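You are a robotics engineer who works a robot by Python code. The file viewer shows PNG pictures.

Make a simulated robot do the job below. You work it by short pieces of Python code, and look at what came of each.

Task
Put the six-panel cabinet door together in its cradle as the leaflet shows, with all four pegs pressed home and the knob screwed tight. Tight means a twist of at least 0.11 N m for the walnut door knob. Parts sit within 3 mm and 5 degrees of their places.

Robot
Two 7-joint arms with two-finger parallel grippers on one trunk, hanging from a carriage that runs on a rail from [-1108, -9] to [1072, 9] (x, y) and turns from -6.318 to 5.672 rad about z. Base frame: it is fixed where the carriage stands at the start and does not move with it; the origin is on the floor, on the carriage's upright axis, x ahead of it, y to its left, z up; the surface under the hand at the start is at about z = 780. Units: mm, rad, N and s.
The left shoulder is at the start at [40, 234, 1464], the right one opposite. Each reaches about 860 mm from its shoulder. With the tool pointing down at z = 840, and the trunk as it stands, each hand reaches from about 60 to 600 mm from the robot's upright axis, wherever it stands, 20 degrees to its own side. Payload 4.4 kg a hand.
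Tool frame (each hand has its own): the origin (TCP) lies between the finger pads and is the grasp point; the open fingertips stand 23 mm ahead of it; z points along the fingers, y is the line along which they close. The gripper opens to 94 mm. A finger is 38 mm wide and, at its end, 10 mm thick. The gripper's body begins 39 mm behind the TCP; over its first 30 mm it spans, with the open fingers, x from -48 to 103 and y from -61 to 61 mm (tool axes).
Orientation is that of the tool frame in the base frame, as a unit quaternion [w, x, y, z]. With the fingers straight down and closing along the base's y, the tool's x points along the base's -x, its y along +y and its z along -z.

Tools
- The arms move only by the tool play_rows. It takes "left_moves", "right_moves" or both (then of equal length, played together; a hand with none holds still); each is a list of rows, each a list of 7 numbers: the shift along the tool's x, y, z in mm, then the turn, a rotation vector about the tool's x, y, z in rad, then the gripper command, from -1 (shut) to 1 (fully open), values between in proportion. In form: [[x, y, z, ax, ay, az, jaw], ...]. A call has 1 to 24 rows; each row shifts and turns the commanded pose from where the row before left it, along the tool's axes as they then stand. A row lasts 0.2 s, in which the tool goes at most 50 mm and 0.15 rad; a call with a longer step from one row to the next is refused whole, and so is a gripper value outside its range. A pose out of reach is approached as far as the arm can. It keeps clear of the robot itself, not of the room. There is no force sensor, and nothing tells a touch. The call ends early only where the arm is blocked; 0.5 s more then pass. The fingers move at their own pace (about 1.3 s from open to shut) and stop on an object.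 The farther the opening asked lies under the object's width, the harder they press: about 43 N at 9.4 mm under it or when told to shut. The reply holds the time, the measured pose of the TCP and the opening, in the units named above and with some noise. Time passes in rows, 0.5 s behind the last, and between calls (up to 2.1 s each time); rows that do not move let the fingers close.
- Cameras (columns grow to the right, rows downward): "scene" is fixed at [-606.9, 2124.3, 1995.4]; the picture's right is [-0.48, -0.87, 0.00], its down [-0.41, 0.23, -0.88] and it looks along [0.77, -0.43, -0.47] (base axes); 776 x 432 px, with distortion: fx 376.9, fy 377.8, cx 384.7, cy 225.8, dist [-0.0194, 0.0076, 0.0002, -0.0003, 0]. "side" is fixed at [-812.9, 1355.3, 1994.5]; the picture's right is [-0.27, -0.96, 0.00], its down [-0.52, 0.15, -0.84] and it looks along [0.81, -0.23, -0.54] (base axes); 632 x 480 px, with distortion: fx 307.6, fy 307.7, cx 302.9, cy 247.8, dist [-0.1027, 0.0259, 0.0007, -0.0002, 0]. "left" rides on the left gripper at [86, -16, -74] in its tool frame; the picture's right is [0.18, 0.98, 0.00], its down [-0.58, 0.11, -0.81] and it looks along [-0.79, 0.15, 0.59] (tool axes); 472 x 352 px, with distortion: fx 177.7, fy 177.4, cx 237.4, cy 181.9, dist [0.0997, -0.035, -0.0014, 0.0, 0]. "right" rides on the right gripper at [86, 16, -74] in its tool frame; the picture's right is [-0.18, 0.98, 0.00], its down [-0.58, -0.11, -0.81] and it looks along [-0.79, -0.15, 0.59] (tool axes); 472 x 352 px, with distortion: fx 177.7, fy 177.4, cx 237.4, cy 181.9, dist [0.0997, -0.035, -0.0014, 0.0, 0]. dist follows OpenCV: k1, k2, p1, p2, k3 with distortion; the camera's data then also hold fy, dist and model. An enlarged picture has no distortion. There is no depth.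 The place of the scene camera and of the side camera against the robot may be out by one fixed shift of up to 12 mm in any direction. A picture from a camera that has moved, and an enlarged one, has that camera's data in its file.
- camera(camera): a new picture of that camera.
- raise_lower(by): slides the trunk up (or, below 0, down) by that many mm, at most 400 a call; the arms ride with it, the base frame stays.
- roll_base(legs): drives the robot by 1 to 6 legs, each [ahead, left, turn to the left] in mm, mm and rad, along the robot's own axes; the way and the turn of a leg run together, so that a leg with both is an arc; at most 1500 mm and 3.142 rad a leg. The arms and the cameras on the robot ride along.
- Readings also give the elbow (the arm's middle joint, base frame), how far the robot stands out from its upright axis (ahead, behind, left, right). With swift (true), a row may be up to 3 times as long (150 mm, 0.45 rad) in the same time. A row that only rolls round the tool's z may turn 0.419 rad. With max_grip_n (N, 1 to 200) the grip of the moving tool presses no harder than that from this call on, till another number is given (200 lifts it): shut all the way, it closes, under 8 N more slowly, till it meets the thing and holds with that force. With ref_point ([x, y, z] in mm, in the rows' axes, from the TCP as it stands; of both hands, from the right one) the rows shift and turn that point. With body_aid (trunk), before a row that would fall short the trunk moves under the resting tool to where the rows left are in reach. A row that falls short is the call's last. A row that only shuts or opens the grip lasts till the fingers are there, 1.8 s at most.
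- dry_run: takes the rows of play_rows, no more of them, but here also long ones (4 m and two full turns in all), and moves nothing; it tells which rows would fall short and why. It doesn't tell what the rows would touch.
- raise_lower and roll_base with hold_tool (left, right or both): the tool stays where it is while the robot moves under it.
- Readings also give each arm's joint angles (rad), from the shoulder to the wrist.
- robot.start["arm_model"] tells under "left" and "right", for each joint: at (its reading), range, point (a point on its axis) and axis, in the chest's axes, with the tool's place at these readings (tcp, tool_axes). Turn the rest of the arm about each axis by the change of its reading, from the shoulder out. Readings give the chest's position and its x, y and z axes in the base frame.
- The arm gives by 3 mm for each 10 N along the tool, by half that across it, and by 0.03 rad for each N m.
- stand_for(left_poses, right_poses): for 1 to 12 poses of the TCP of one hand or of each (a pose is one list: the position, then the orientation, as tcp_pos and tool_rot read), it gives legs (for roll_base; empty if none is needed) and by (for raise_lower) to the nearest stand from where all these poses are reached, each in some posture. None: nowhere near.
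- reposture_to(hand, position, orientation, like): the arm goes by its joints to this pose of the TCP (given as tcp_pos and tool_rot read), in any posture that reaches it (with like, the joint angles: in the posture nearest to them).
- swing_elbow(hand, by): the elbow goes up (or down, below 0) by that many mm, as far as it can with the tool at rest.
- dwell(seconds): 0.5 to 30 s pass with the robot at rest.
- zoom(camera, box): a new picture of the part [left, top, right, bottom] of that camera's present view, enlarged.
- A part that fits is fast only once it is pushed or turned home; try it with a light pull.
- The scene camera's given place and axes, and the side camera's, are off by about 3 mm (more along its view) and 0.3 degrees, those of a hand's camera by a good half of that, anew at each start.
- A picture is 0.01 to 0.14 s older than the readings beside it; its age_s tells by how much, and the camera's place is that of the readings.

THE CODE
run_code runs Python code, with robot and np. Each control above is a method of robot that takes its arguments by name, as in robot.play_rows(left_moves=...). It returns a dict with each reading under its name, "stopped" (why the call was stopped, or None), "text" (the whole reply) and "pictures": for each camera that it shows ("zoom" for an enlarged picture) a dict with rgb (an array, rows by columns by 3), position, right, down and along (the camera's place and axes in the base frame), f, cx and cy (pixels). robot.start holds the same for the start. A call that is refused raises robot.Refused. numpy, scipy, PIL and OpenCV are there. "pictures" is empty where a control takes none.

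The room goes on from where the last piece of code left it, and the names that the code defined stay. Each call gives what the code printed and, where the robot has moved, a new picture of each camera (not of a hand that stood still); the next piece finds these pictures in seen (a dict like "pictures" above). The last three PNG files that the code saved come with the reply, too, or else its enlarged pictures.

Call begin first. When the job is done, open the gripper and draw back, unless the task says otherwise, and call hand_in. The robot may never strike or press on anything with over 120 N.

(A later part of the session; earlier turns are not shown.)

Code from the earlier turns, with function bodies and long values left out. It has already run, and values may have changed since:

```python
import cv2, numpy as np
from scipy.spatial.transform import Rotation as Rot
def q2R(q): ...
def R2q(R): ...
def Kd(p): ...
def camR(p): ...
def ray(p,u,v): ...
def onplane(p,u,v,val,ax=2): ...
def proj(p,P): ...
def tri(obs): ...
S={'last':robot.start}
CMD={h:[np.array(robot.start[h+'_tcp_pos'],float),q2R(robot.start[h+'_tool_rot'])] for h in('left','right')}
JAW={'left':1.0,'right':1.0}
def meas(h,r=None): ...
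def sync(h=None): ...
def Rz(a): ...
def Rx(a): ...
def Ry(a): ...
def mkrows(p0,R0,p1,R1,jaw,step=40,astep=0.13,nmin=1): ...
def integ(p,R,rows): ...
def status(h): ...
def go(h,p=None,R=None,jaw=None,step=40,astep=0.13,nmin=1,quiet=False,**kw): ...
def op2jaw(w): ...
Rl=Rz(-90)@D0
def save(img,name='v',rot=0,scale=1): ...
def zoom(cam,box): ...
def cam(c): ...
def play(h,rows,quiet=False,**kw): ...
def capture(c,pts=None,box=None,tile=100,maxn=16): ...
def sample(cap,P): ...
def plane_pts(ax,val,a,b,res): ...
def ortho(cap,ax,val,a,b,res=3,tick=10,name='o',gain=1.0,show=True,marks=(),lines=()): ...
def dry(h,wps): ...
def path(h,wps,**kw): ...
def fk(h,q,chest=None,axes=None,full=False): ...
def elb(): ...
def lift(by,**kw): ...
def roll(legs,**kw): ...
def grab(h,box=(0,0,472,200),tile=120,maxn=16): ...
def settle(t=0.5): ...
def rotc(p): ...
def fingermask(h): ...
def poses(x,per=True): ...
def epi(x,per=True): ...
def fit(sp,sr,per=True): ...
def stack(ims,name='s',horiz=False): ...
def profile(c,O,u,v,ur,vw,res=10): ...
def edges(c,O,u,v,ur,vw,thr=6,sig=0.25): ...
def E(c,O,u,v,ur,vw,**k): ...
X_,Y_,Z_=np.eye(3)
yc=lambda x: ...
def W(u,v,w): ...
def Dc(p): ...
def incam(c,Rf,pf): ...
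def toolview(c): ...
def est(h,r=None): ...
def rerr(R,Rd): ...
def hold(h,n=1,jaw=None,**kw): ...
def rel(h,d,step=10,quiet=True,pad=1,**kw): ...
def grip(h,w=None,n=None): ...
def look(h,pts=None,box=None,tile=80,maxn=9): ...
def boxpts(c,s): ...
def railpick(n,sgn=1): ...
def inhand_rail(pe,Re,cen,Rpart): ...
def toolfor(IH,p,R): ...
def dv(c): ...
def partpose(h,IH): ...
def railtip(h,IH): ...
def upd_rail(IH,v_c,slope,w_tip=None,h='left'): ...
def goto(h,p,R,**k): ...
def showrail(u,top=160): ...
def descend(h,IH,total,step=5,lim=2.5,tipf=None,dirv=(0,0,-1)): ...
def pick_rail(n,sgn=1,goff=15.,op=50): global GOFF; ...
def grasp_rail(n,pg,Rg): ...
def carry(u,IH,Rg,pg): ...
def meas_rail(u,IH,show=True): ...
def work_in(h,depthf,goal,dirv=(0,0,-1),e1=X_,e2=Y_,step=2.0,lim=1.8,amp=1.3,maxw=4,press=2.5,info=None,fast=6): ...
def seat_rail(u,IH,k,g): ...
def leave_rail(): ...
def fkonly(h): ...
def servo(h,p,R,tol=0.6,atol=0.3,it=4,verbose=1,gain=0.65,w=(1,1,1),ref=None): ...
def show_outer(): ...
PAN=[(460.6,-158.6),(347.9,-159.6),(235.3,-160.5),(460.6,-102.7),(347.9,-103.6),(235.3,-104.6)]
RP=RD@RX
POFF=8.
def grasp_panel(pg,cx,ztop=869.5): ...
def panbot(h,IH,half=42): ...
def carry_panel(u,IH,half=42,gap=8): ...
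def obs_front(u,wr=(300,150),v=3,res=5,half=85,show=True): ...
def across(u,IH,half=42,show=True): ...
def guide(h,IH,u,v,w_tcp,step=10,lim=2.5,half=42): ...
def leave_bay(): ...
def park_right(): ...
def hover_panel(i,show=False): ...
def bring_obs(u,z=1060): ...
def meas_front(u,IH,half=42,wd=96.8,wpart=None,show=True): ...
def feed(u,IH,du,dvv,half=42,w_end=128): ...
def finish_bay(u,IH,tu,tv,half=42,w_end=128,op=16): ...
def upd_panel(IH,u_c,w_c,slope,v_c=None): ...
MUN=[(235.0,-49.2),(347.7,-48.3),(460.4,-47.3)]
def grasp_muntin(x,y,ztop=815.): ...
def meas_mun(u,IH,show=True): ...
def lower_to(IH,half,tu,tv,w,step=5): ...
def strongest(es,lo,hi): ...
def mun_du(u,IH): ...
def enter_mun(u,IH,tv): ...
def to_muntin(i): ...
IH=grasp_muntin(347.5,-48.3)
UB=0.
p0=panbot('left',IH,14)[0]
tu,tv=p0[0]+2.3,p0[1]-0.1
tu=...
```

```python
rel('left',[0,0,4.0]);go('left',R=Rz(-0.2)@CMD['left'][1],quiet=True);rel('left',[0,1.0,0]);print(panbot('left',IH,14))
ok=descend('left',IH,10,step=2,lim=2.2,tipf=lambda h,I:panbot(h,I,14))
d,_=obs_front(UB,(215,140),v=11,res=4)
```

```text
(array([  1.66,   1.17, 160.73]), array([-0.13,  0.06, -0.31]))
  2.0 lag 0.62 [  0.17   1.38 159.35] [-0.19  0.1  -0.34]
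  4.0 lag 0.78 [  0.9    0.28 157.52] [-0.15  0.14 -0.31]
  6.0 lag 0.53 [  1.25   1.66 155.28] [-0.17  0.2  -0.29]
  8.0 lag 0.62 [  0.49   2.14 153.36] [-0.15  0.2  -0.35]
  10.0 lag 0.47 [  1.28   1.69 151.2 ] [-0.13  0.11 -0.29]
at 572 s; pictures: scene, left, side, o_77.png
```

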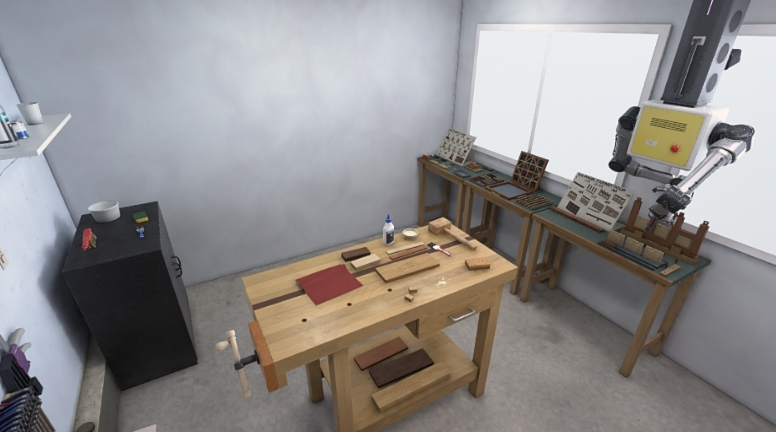

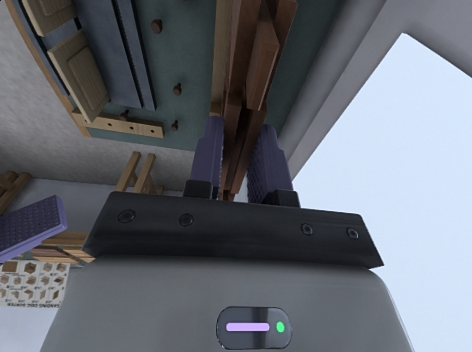

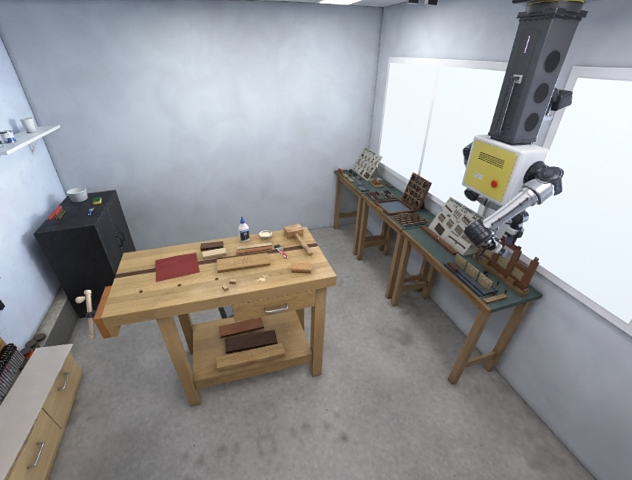

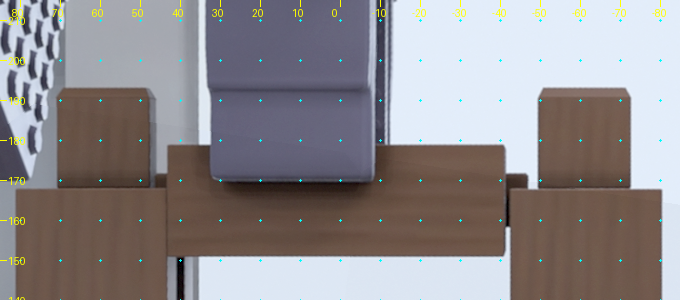

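```python
rel('left',[-0.4,-0.6,-2])
if finish_bay(UB,IH,0.7,0.4,half=14,w_end=127,op=32):
    leave_bay();park_right();to_muntin(2)
    IH=grasp_muntin(459.3,-47.3);print(IH[0])
    UB=122.7
    if carry_panel(UB,IH,half=14) and bring_obs(UB,1045):
        d=meas_mun(UB,IH);dl=across(UB,IH,14,show=False)
```

```text
lag -0.9 [  1.56   0.96 138.52] tcp w 180.2
  lag 0.6 [  1.13   0.44 130.08] tcp w 171.8
  lag 0.1 [ -0.77   1.09 119.54] tcp w 161.2
  lag -0.6 [  0.28   0.04 108.89] tcp w 150.6
  lag -0.3 [ 1.   -0.15 99.21] tcp w 140.9
  lag 1.0 [ 0.22  0.38 90.48] tcp w 132.2
  lag 0.2 [ 1.1   0.45 84.47] tcp w 126.2
left opening 32.2
-2.80(-27) 8.32(-39) 9.07(63) 10.13(28) 61.69(-46) 68.94(54) 98.74(-77) 99.60(55) 100.66(77) 112.45(234) 172.24(-185) 175.23(-40)
x 414.97 501.18 y [(np.float64(-58.14), -12), (np.float64(-57.27), 89), (np.float64(-49.86), -67), (np.float64(-48.94), 25), (np.float64(-48.15), -21), (np.float64(-44.1), -14), (np.float64(-42.83), 100), (np.float64(-34.86), -95), (np.float64(-34.18), 83)] expect 460.4 -47.3
left servo it 2 at [467.58 -46.71 877.69] err [ 0.28  0.59 -0.31] ref err [ 0.28  0.59 -0.31] rot [ 0.25 -0.34  0.28] open 34.2
left servo it 2 at [467.17 -47.53 848.29] err [-0.13 -0.23  0.29] ref err [-0.13 -0.23  0.29] rot [-0.17 -0.04 -0.19] open 34.2
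left servo it 2 at [467.07 -47.44 828.46] err [-0.23 -0.14  0.46] ref err [-0.23 -0.14  0.46] rot [-0.2  -0.08 -0.19] open 34.2
left opening 21.0
[-7.94  0.   27.42]
left servo it 2 at [ 444.49 -313.47 1093.48] err [-0.47 -0.48 -0.45] ref err [-0.47 -0.48 -0.45] rot [-0.26  0.01  0.19] open 21.0
left t 603.8 p [ 445.4 -313.8 1092.8] err [-0.67  0.76 -0.77] rot err(deg) [-0.23 -0.04  0.2 ] open 21.0 J [ 0.62  0.69 -1.41  2.07  0.72 -1.5  -0.23] stop None
elbows [754.6, -215.8, 1303.5] [-37.9, 232.7, 1311.9] out [365.0, 312.0, 521.0, 408.0] chest [300.8, 1.9, 1548.4] trunk [-766.0, 4.0]
rails 81.46(107) | 160.17(-138) 162.12(-51) 164.03(61) 166.02(-11)
rails outer 43.61(-235) | 204.27(118)
muntin 75.49(16) 76.59(13) 77.34(10) 79.58(-101) | 163.52(150)
top/bottom 199.93(-84) 200.61(-80) 201.41(79) 202.23(-41) 230.16(99) | 200.14(-70) 201.71(-44) 202.68(23) 230.10(149) est (array([122.29,   0.01, 201.39]), array([-0.22, -0.01,  0.17]))
part 0.03(27) 6.26(92) 7.24(81) | rail -11.12(32) -6.67(48) -5.50(-25) -1.55(19) 0.34(24) 1.16(-36) 3.64(20) 10.78(60) 11.35(-85) 13.89(-39) 14.49(42)
at 606 s; pictures: scene, right, left, side, o_78.png, v_79.png, o_80.png
```

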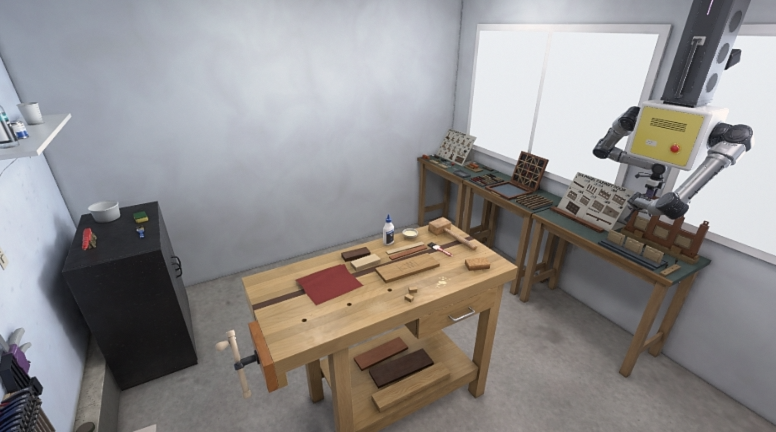

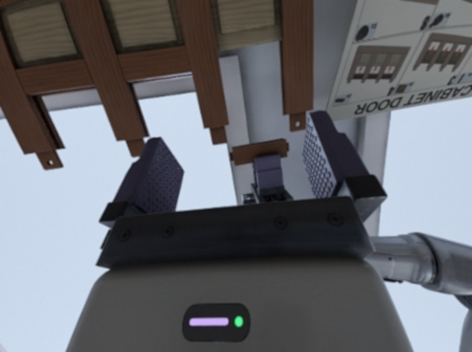

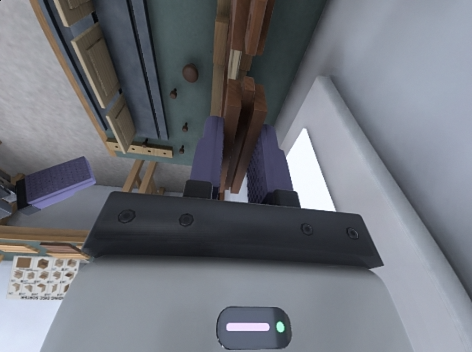

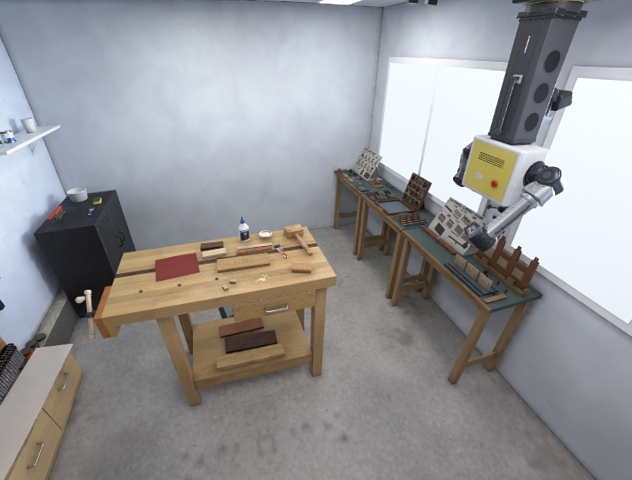

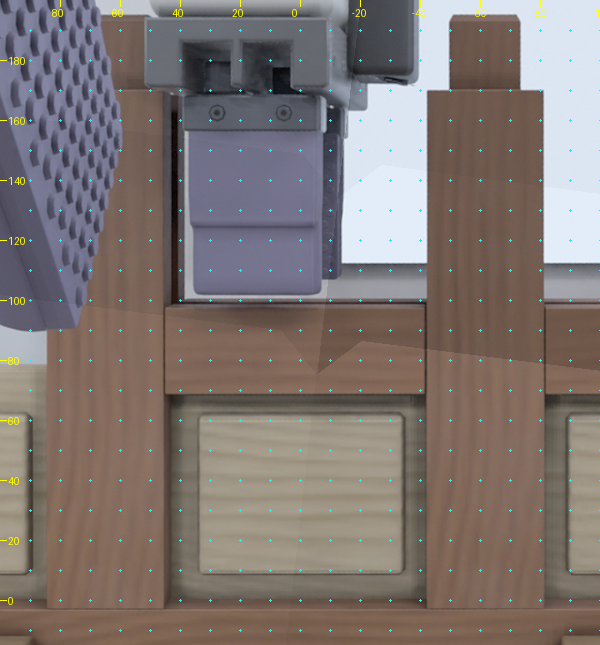

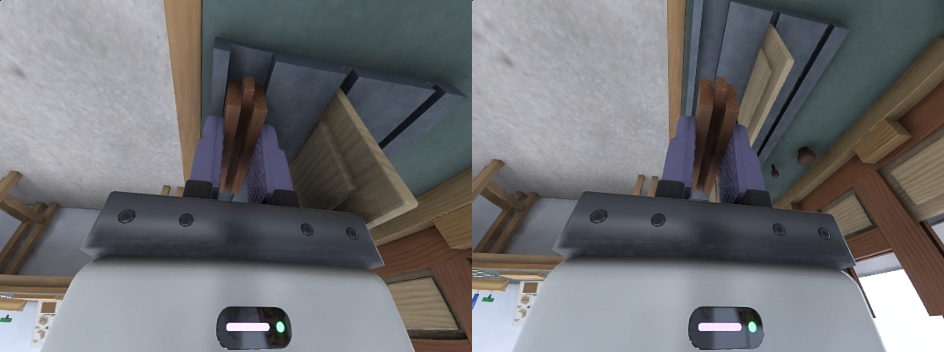

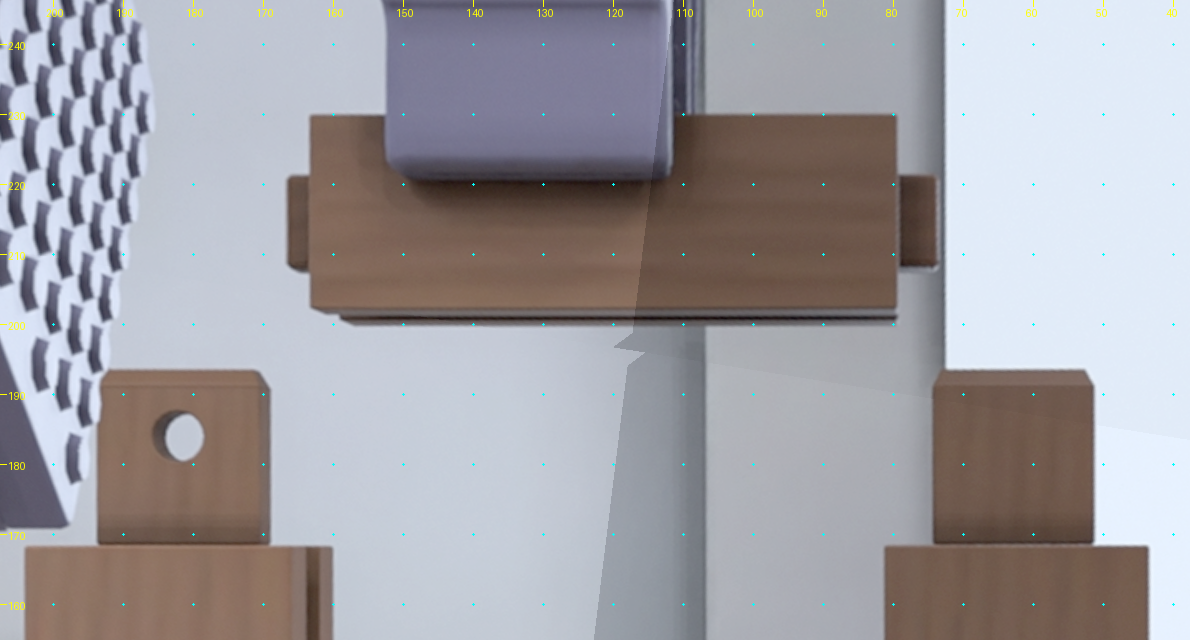

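```python
p0=panbot('left',IH,14)[0];tu,tv=p0[0]+2.3,p0[1]+0.1
rel('left',[2.1,0,-2])
if lower_to(IH,14,tu,tv,171.5):
    ok,tu=enter_mun(UB,IH,tv)
    d,_=obs_front(UB,(215,140),v=11,res=4)
    if ok: finish_bay(UB,IH,tu,tv,half=14,w_end=127,op=32)
```

```text
lag -0.5 [  0.62   0.8  194.85]
  lag 0.3 [  0.16  -1.12 190.63]
  lag 0.1 [ -0.31  -0.76 185.44]
  lag -0.2 [  0.92   0.41 180.15]
  lag -0.4 [  0.21  -0.76 174.96]
  lag 0.4 [ -0.21  -0.17 172.31]
  lag -0.1 [  0.1   -1.06 171.02]
   outer 43.45 204.07 muntin 81.6 165.77 du 0.07
  2.0 lag -0.42 [124.58   0.12 168.6 ] [-0.24 -0.    0.21]
  4.0 lag 0.62 [125.65  -0.36 167.64] [-0.26 -0.07  0.24]
  6.0 lag -0.23 [124.25  -0.01 164.78] [-0.29 -0.06  0.18]
  8.0 lag -0.10 [124.04   0.01 162.92] [-0.24 -0.04  0.18]
  10.0 lag -0.28 [124.32   0.52 160.75] [-0.25 -0.01  0.14]
  12.0 lag -0.46 [125.     0.71 158.57] [-0.28  0.04  0.19]
  14.0 lag -0.17 [125.22   0.28 156.85] [-0.29 -0.04  0.22]
  16.0 lag 0.33 [124.92   0.65 155.35] [-0.25  0.    0.22]
  18.0 lag -0.18 [124.88   0.95 152.85] [-0.25 -0.02  0.2 ]
  lag 0.7 [124.47  -0.51 143.51] tcp w 184.9
  lag -0.5 [124.86  -0.65 132.31] tcp w 173.7
  lag 0.3 [125.23   0.63 123.1 ] tcp w 164.5
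  lag 0.2 [124.84   0.39 113.03] tcp w 154.5
  lag 0.8 [124.59  -0.01 103.62] tcp w 145.0
  lag 1.0 [124.97  -0.69  93.89] tcp w 135.3
  lag 0.5 [123.7    0.84  85.03] tcp w 126.5
left opening 32.1
8.01(-35) 8.77(55) 9.79(25) 61.17(-48) 62.47(30) 68.37(51) 98.08(-68) 98.95(49) 100.02(88) 171.58(-85) 174.53(-35)
at 627 s; pictures: scene, right, left, side, o_81.png, o_82.png
```

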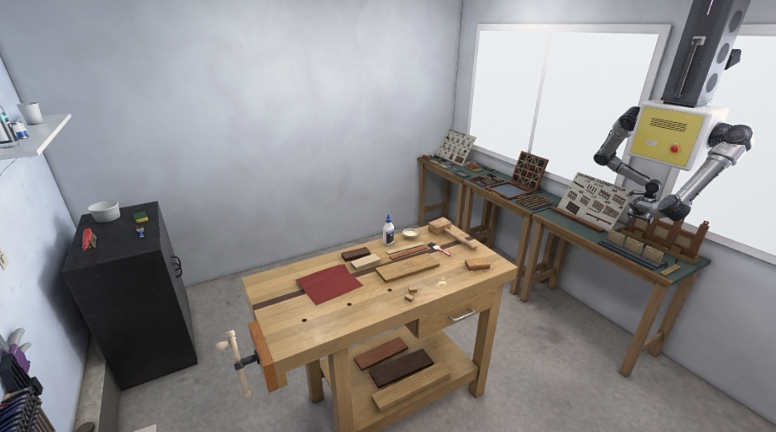

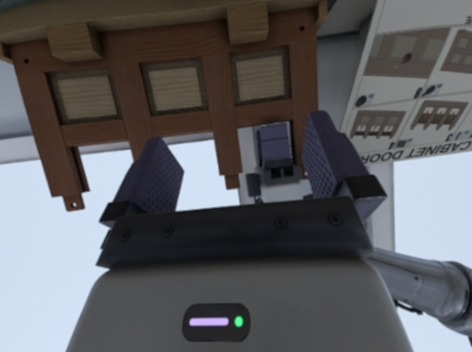

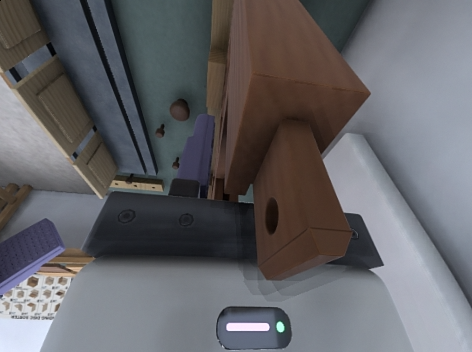

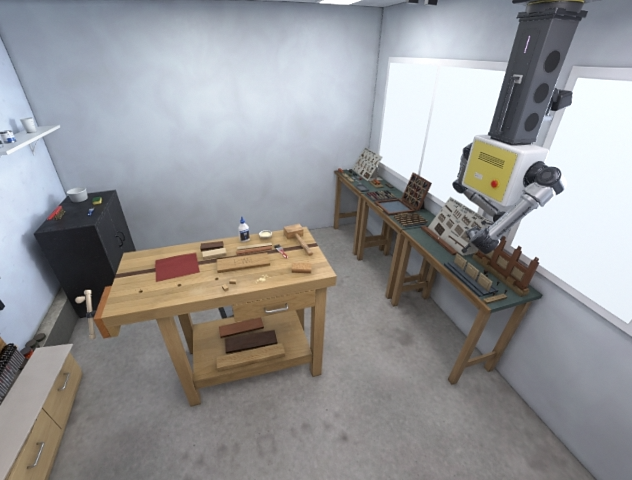

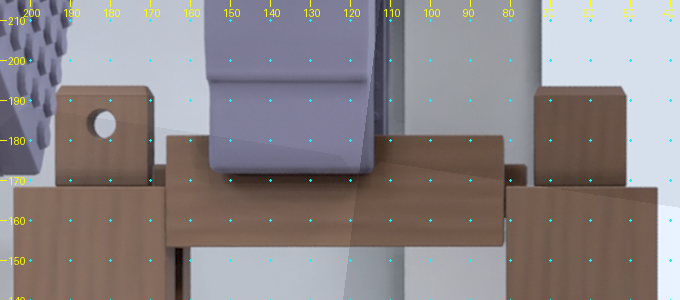

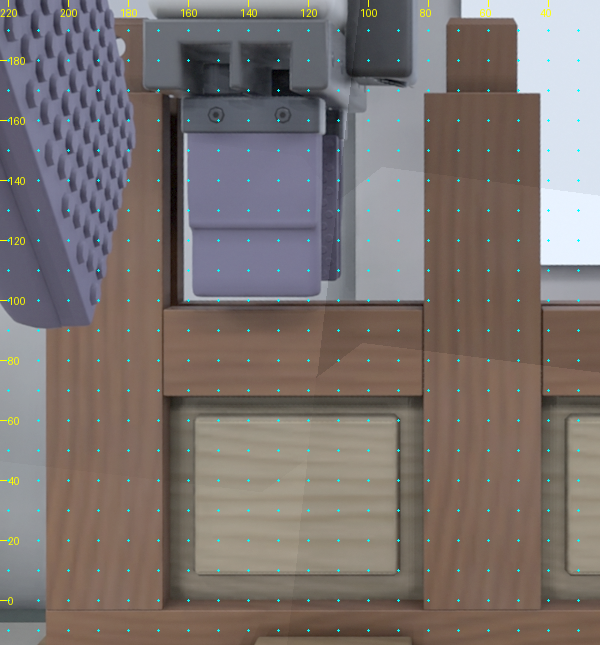

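```python
def grasp_panel(pg,cx,ztop=871.0):
    rel('left',[0,0,-43],step=11);servo('left',pg,RP,it=2,tol=0.7)
    grip('left');hold('left',2);pe,Re=est('left')
    t=Re.T@(np.array([cx,pe[1],ztop-42])-pe);t[1]=0;a=Rot.from_matrix(Re.T@RP).as_rotvec()
    p1=zoom('left',[180,20,320,125]);rel('left',[0,0,15],step=2.5);rel('left',[0,0,15],step=8);rel('left',[0,0,74],step=25);p2=zoom('left',[180,20,320,125]);save(np.hstack([p1['rgb'],p2['rgb']]))
    return t,Rot.from_rotvec([0,a[1],0]).as_matrix()
def hover_panel(i):
    x,y=PAN[i];JAW['left']=op2jaw(30);pg=np.array([x+POFF,y,880.]);p0=CMD['left'][0]
    if not path('left',[([p0[0],-225,p0[2]],RP),([pg[0],-170,1000],RP),(pg+[0,0,90],RP),(pg+[0,0,45],RP)],quiet=True): return
    servo('left',pg+[0,0,45],RP,tol=0.8,it=2)
    c=look('left',boxpts([x,y,869],[55,12,0]),maxn=4)
    ey=edges(c,[x+44,0,870.5],Y_,X_,(y-6,y+8),1.5,thr=20);a=strongest(edges(c,[0,y+0.8,870.5],X_,Y_,(x+42,x+53),1,thr=10),x+44,x+51);b=strongest(edges(c,[0,y+0.4,870.5],X_,Y_,(x-55,x-40),1,thr=20),x-53,x-44)
    yb=strongest([e for e in ey if e[1]>0],y-5.5,y+0.5)
    print('y edges',ey,'x',a,b,'expect',x+48.4,x-48.4,y+0.4-3)
    cx=a-48.0 if abs(a-b-96)<2.5 else x;cy=yb+2.9-0.4-0.7
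    if not abs(cy-y)<2: cy=y
    return np.array([cx+POFF,cy,880.]),cx
leave_bay();park_right()
pg,cx=hover_panel(3);print(pg)
IH=grasp_panel(pg,cx);print(IH[0])
UB=122.7
if carry_panel(UB,IH) and bring_obs(UB):
    gc,res,d=meas_front(UB,IH);print(panbot('left',IH))
    dl=across(UB,IH)
```

```text
left servo it 2 at [ 470.22 -103.29  924.53] err [ 1.62 -0.59 -0.47] ref err [ 1.62 -0.59 -0.47] rot [0.21 0.12 0.31] open 30.1
y edges [(np.float64(-105.29), 94), (np.float64(-99.81), -27), (np.float64(-97.52), -59), (np.float64(-95.97), 50)] x 507.89 412.09 expect 509.0 412.20000000000005 -105.3
[ 467.89 -103.49  880.  ]
left servo it 2 at [ 468.33 -102.62  880.54] err [0.44 0.87 0.54] ref err [0.44 0.87 0.54] rot [ 0.24  0.15 -0.29] open 30.1
left opening 5.1
[-7.53  0.   51.87]
left servo it 1 at [ 444.97 -312.25 1146.85] err [0.22 0.74 0.5 ] ref err [0.22 0.74 0.5 ] rot [-0.15  0.18  0.15] open 5.1
left t 645.3 p [ 446.2 -312.4 1145.8] err [2.18 1.42 0.61] rot err(deg) [-0.11  0.16  0.09] open 5.1 J [ 0.67  0.72 -1.35  2.19  0.8  -1.61 -0.19] stop None
elbows [762.5, -222.1, 1315.1] [-100.4, 196.1, 1305.8] out [364.0, 281.0, 530.0, 473.0] chest [300.9, 2.4, 1548.1] trunk [-766.0, 4.0]
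tenon outer 49.78 196.76 inner 73.74 171.16 gap centre 123.27 part (w,centre,width) [[211.28, 120.74, 97.71], [277.28, 120.83, 97.89]]
(array([122.21,   0.98, 203.28]), array([-0.15,  0.2 ,  0.15]))
part -3.44(36) -1.47(43) 4.31(-39) 4.94(-55) | rail -10.42(42) 2.26(-49) 4.23(43) 11.53(19) 12.01(-16) 12.78(12) 13.48(-43) 14.07(-31) 14.68(34)
at 647 s; pictures: scene, right, left, side, v_83.png, o_84.png, s_85.png
```

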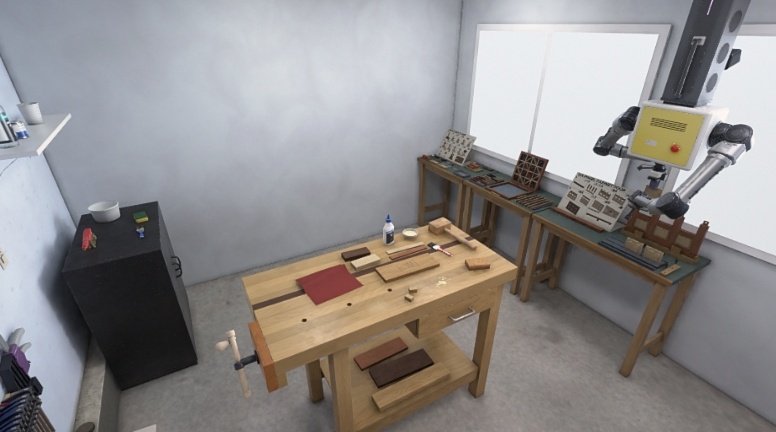

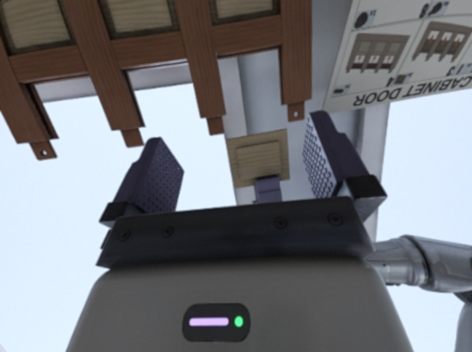

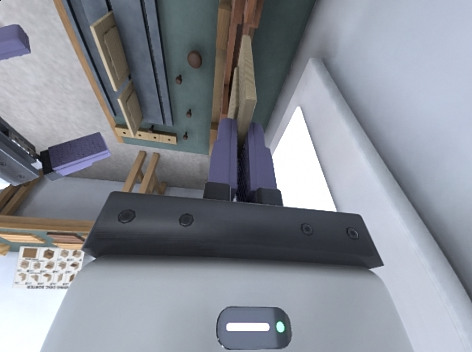

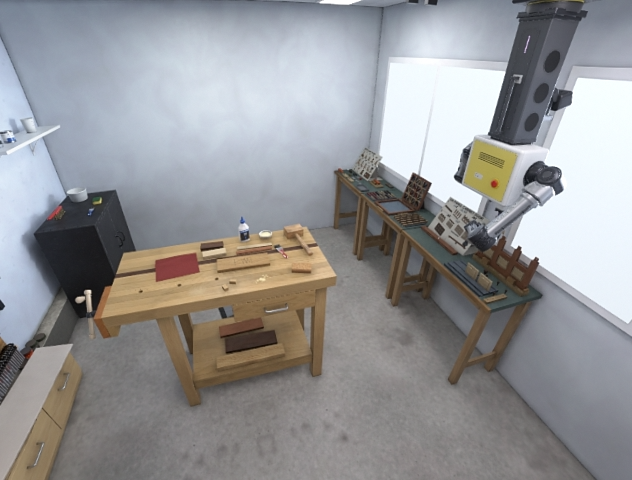

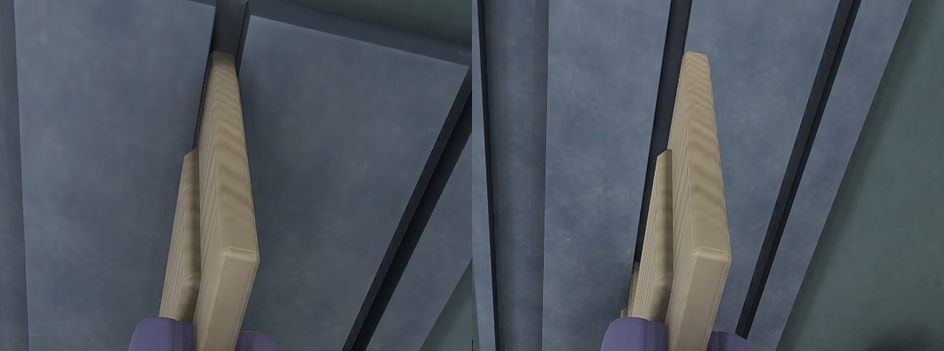

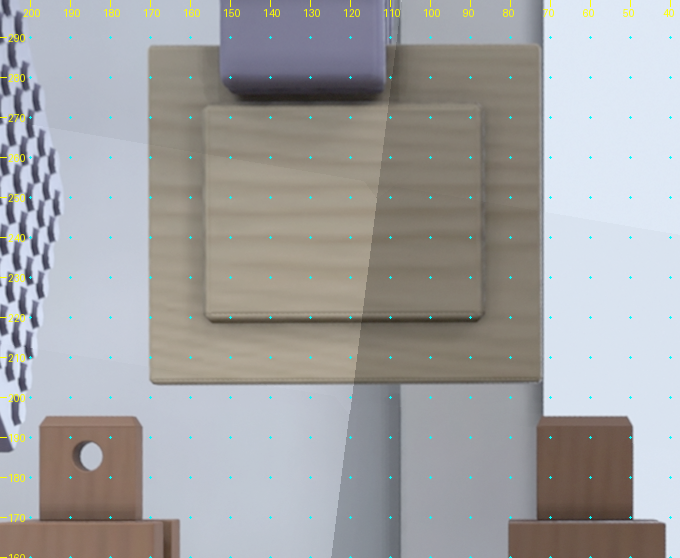

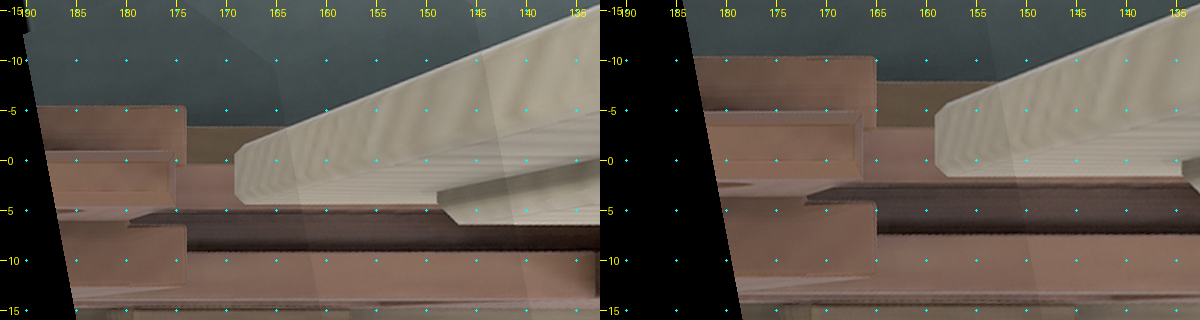

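```python
def finish_upper(u,IH,tu,tv):
    off=Dc(est('left')[0])[2]-panbot('left',IH)[0][2]
    if not guide('left',IH,tu,tv,102+off,step=10): return False
    descend('left',IH,16,step=2,lim=2.3,tipf=panbot);wb=panbot('left',IH)[0][2]
    if wb>93.5: print('NOT DOWN');return False
    rel('left',[0,0,2]);grip('left',22);settle(0.5)
    d,b=obs_front(u,(205,85),v=3,res=4,half=90,show=True)
    print(E(d,[u-30,3,0],Z_,X_,(85,190),3,thr=25));return True
ok,tu,tv=feed(UB,IH,1.95,-0.8)
if ok: finish_upper(UB,IH,tu,tv)
```

```text
lag 0.1 [ -0.13  -0.01 195.13]
  lag -1.1 [ -1.31   1.54 191.39]
  lag -0.8 [ -0.37  -0.85 189.19]
  lag 0.3 [  0.05  -0.54 187.79]
  lag -0.5 [ -0.6    0.59 182.01]
  lag 0.3 [  0.21  -0.06 177.79]
  lag -0.3 [  0.52   0.17 172.21]
  lag -0.3 [ -0.09   0.63 169.75]
  lag 0.1 [  0.68  -0.1  167.57]
  lag -0.9 [ -1.01   0.13 164.1 ]
  lag 0.8 [  0.05  -1.02 163.31]
  lag 0.2 [ -0.11  -0.69 160.23]
  lag 1.0 [  0.06   0.12 158.51]
  lag -0.2 [  0.22   0.79 154.86]
  lag -1.0 [124.79   0.14 143.87] tcp w 237.7
  lag -0.0 [123.48  -0.92 134.84] tcp w 228.7
  lag 0.1 [124.02  -0.26 125.01] tcp w 218.8
  lag 0.7 [124.03   0.53 115.6 ] tcp w 209.4
  lag 0.2 [124.7    0.93 105.04] tcp w 198.9
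  lag 0.2 [123.97  -0.23 102.07] tcp w 195.9
  2.0 lag 0.18 [123.52   0.43 100.26] [-0.11  0.2   0.21]
  4.0 lag -0.24 [123.54   0.25  97.84] [-0.15  0.2   0.28]
  6.0 lag -0.75 [124.41  -0.    95.33] [-0.13  0.23  0.23]
  8.0 lag -0.37 [124.32   0.19  93.71] [-0.13  0.22  0.17]
  10.0 lag 0.50 [123.91  -0.75  92.56] [-0.11  0.01  0.19]
  12.0 lag 1.78 [124.6   -0.58  91.82] [-0.11 -0.05  0.21]
  14.0 lag 4.12 [123.87  -0.68  92.18] [-0.19  0.05  0.18]
left opening 21.9
95.78(-33) 105.73(-48) 106.70(69) 107.89(28) 159.39(-38) 174.96(39)
at 671 s; pictures: scene, left, side, o_86.png
```

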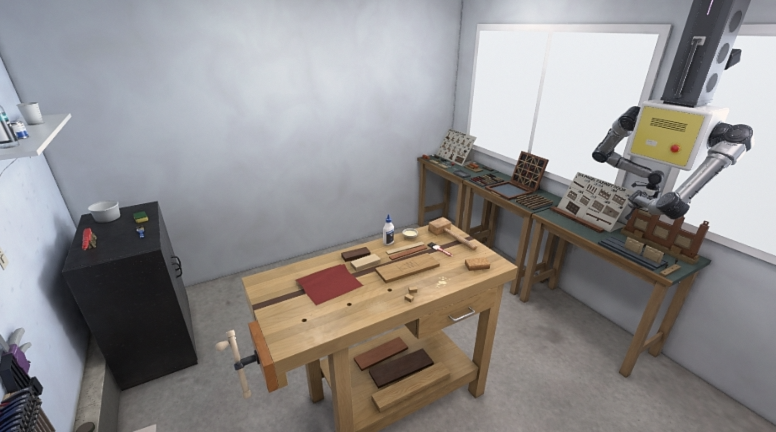

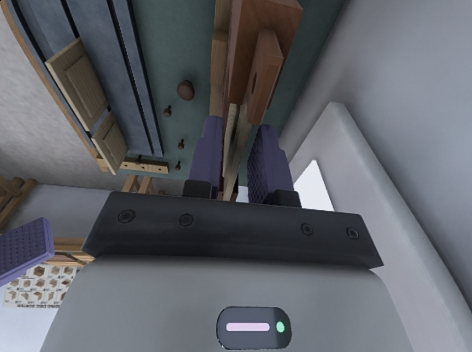

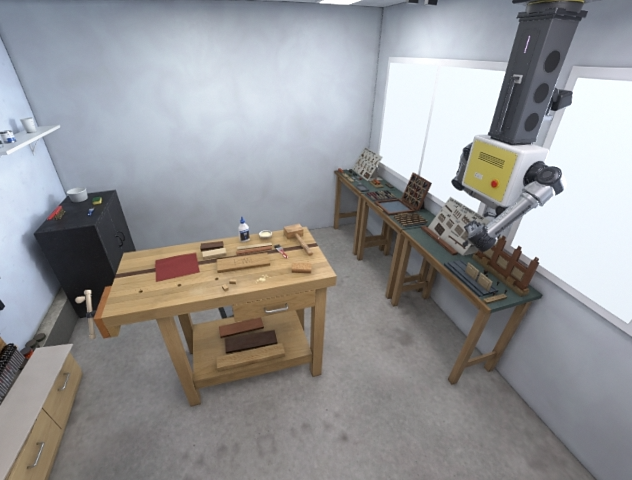

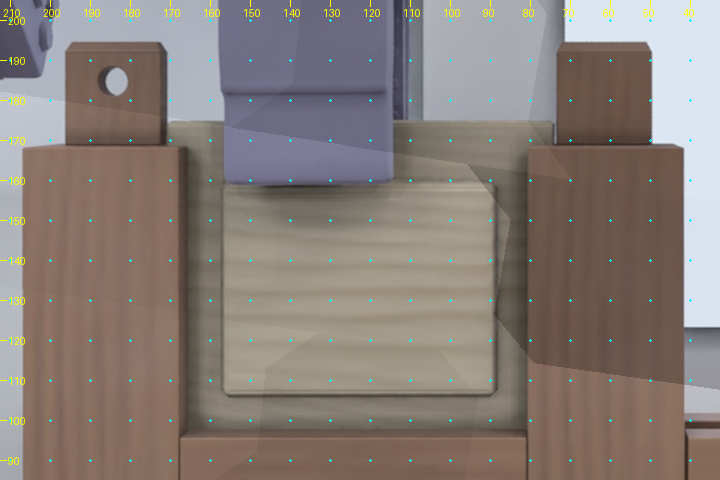

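```python
leave_bay();park_right()
pg,cx=hover_panel(4);print(pg)
IH=grasp_panel(pg,cx);print(IH[0])
UB=0.
if carry_panel(UB,IH) and bring_obs(UB):
    gc,res,d=meas_front(UB,IH);print(panbot('left',IH))
    dl=across(UB,IH)
```

```text
left servo it 2 at [ 356.36 -103.14  925.69] err [0.46 0.46 0.69] ref err [0.46 0.46 0.69] rot [-0.19  0.19  0.15] open 30.0
y edges [(np.float64(-106.18), 91), (np.float64(-100.79), -25), (np.float64(-98.34), -48), (np.float64(-96.85), 40)] x 395.64 299.83 expect 396.29999999999995 299.5 -106.19999999999999
[ 355.64 -104.38  880.  ]
left servo it 2 at [ 355.43 -105.21  880.36] err [-0.21 -0.83  0.36] ref err [-0.21 -0.83  0.36] rot [-0.19  0.17  0.18] open 30.0
left opening 4.7
[-7.79  0.   51.38]
left servo it 2 at [ 322.63 -313.28 1145.73] err [ 0.34  0.75 -0.12] ref err [ 0.34  0.75 -0.12] rot [-0.15 -0.05  0.19] open 4.7
left t 689.5 p [ 322.5 -314.6 1145.3] err [0.73 0.56 2.59] rot err(deg) [-0.23 -0.05  0.2 ] open 4.7 J [ 0.72  0.38 -1.44  2.03  0.78 -1.71 -0.04] stop None
elbows [648.4, -277.3, 1283.3] [-93.7, 197.0, 1309.3] out [375.0, 281.0, 407.0, 472.0] chest [300.6, 2.5, 1549.6] trunk [-766.0, 4.0]
tenon outer -73.67 73.89 inner -49.84 49.12 gap centre 0.11 part (w,centre,width) [[209.39, -0.01, 96.57], [275.39, 0.04, 96.51]]
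(array([ -0.81,  -0.29, 201.39]), array([-0.15, -0.01,  0.15]))
part -3.45(157) -2.79(-44) 3.13(-62) 3.90(-81) 7.06(-36) | rail -11.27(107) -10.74(-48) -5.72(70) -4.42(-61) -2.76(10) 1.57(-52) 3.17(99) 3.72(-28) 12.50(-33) 13.07(17)
at 691 s; pictures: scene, right, left, side, v_87.png, o_88.png, s_89.png
```

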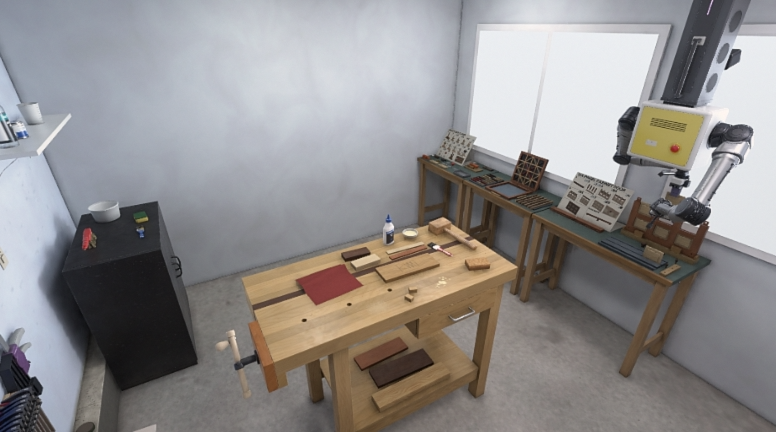

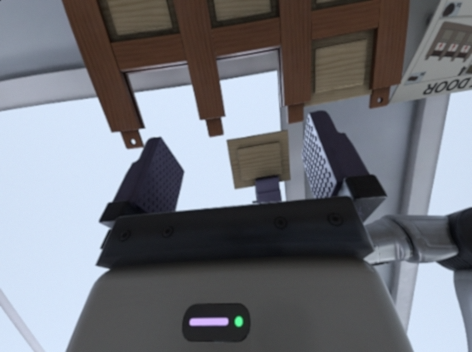

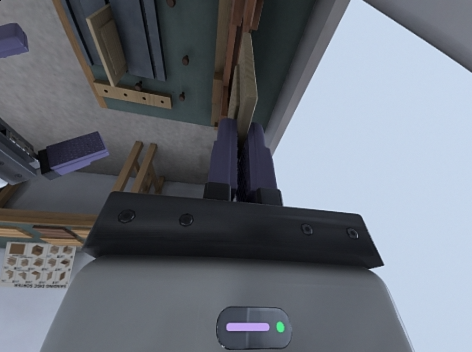

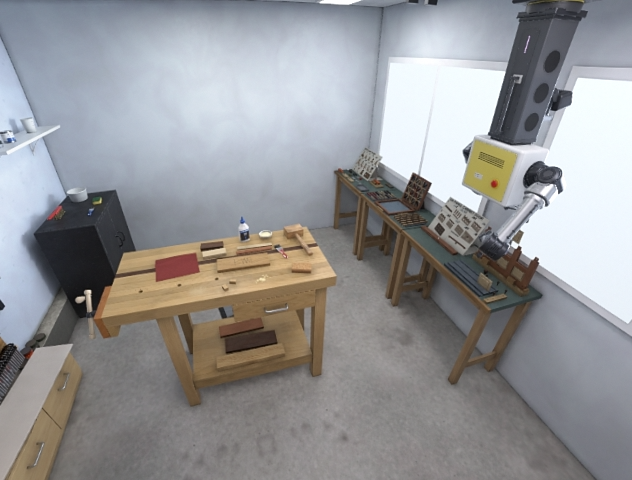

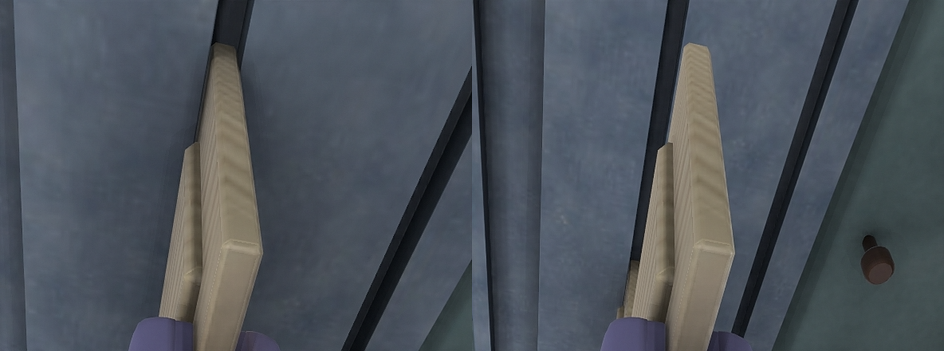

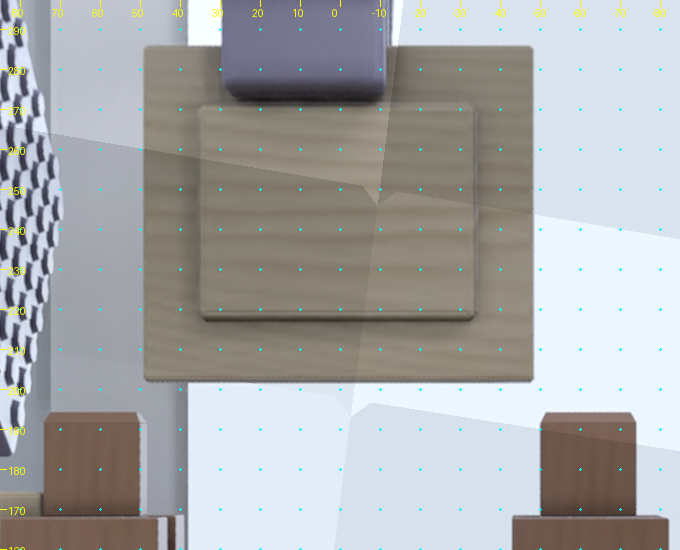

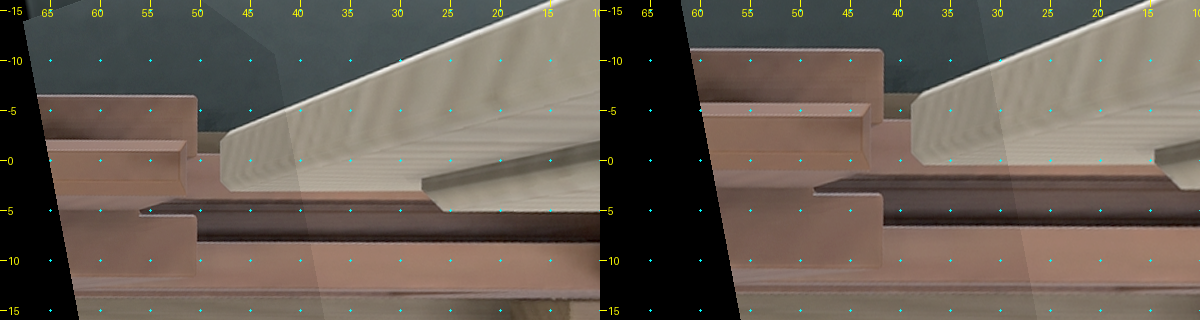

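```python
settle(0.5); status('left'); print(panbot('left',IH),UB)
pb=panbot('left',IH)[0]
if abs(pb[2]-201.4)<2 and S['last']['left_opening']<7:
    ok,tu,tv=feed(UB,IH,0.1,-0.3)
    if ok: finish_upper(UB,IH,tu,tv)
```

```text
left t 691.5 p [ 322.5 -314.6 1145.6] err [0.73 0.56 2.89] rot err(deg) [-0.23 -0.05  0.2 ] open 4.7 J [ 0.72  0.38 -1.44  2.02  0.77 -1.71 -0.04] stop None
(array([ -0.53,  -0.62, 201.38]), array([-0.21, -0.02,  0.16])) 0.0
  lag 0.5 [ -0.9   -0.34 195.  ]
  lag -0.6 [ -0.42   0.44 191.42]
  lag 0.4 [ -0.84  -0.97 189.89]
  lag -0.1 [  0.44  -0.18 186.91]
  lag -1.0 [ -0.25  -0.84 181.01]
  lag -0.3 [  0.14  -1.17 176.73]
  lag -0.9 [  0.41  -0.21 171.08]
  lag -0.3 [  0.32   0.81 169.14]
  lag -1.5 [  0.72  -0.35 165.43]
  lag -0.3 [ -0.17  -0.08 164.23]
  lag -0.4 [  0.12   0.58 161.63]
  lag -1.1 [ -1.06   0.33 158.36]
  lag 0.1 [ -0.57  -0.1  157.05]
  lag 0.0 [ -0.57  -2.24 147.07] tcp w 240.4
  lag -0.5 [ -0.15  -0.17 136.53] tcp w 229.9
  lag -0.0 [ -0.94  -0.41 127.04] tcp w 220.4
  lag -0.9 [  0.17  -1.22 116.14] tcp w 209.5
  lag -0.1 [ -1.2   -1.86 106.9 ] tcp w 200.3
  lag -0.1 [ -1.07  -0.47 102.09] tcp w 195.4
  2.0 lag 0.35 [ -0.57  -0.81 100.44] [-0.13 -0.02  0.19]
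  4.0 lag 0.48 [-0.38 -0.45 98.57] [-0.18  0.    0.17]
  6.0 lag 0.75 [-0.11 -0.23 96.83] [-0.18 -0.02  0.24]
  8.0 lag 0.84 [-0.35 -0.   94.93] [-0.19  0.03  0.17]
  10.0 lag 0.08 [ 0.29 -0.98 92.17] [-0.24 -0.01  0.18]
  12.0 lag 0.61 [-0.29 -0.66 90.7 ] [-0.24 -0.    0.16]
  14.0 lag 2.53 [-0.24 -1.73 90.62] [-0.26  0.    0.17]
left opening 22.0
96.08(-38) 105.24(-47) 106.20(57) 107.37(29) 158.59(-27) 174.28(150)
at 714 s; pictures: scene, left, side, o_90.png
```

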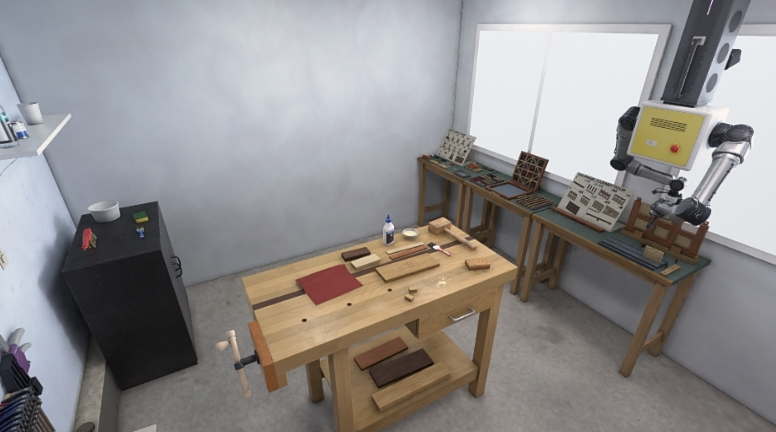

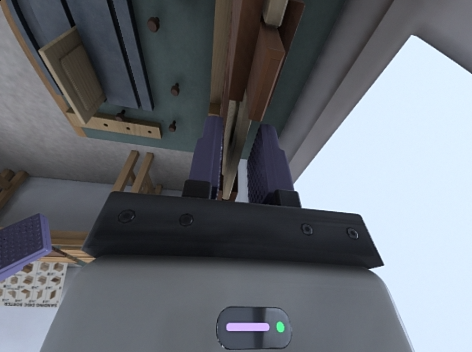

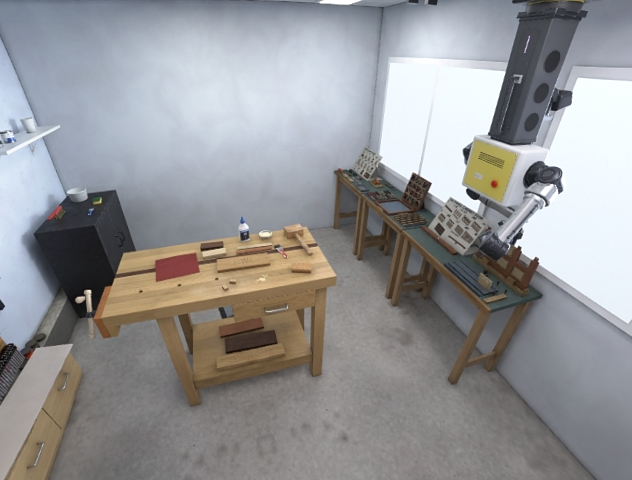

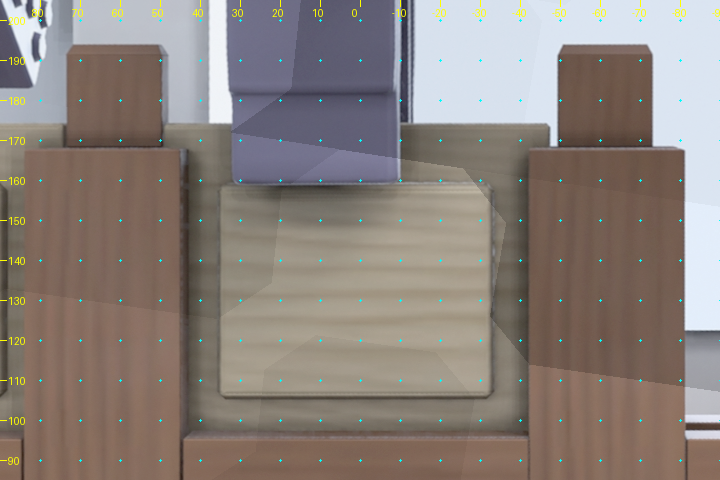

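```python
leave_bay();park_right();rel('left',[0,90,0],step=30)
r=roll([[0,-120,0]])
pg,cx=hover_panel(5);print(pg)
IH=grasp_panel(pg,cx);print(IH[0])
UB=-122.7
if carry_panel(UB,IH) and bring_obs(UB):
    gc,res,d=meas_front(UB,IH);print(panbot('left',IH))
    dl=across(UB,IH)
```

```text
None [178.4, 0.8, -1.556]
elbows [528.2, -221.2, 1246.4] [-209.7, 205.4, 1310.3] out [301.0, 288.0, 405.0, 463.0] chest [179.2, 1.6, 1548.0] trunk [-765.0, 5.0]
left servo it 1 at [ 242.7  -104.13  925.57] err [-0.6   0.47  0.57] ref err [-0.6   0.47  0.57] rot [-0.16  0.2   0.15] open 29.9
y edges [(np.float64(-106.59), 99), (np.float64(-101.11), -25), (np.float64(-98.69), -55), (np.float64(-97.15), 45)] x 282.37 186.38 expect 283.7 186.9 -107.19999999999999
[ 242.37 -104.79  880.  ]
left servo it 2 at [ 241.69 -105.32  880.42] err [-0.68 -0.53  0.42] ref err [-0.68 -0.53  0.42] rot [-0.22  0.21  0.16] open 29.9
left opening 5.0
[-7.25  0.   51.44]
left servo it 2 at [ 198.56 -314.81 1146.8 ] err [-0.53  0.27  0.89] ref err [-0.53  0.27  0.89] rot [-0.18 -0.08  0.19] open 5.0
left t 734.4 p [ 200.5 -316.5 1146.4] err [1.34 0.81 2.19] rot err(deg) [-0.23 -0.1   0.2 ] open 5.0 J [ 0.75  0.37 -1.46  2.02  0.79 -1.69 -0.02] stop None
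elbows [526.6, -284.3, 1290.7] [-209.4, 202.6, 1308.6] out [380.0, 288.0, 404.0, 462.0] chest [178.6, 1.9, 1548.9] trunk [-765.0, 5.0]
tenon outer -196.49 -49.02 inner -172.58 -72.87 gap centre -122.75 part (w,centre,width) [[209.78, -121.02, 96.91], [275.78, -123.37, 96.8]]
(array([-122.78,    0.49,  201.78]), array([-0.12, -0.1 ,  0.15]))
part -3.91(196) -3.27(-76) 3.70(-71) 5.03(-81) | rail -9.68(101) -9.15(-50) -3.96(57) -2.67(-57) -0.87(11) 3.07(-61) 4.72(92) 5.25(-32) 11.88(10) 13.94(-60) 14.61(45)
at 736 s; pictures: scene, right, left, side, v_91.png, o_92.png, s_93.png
```

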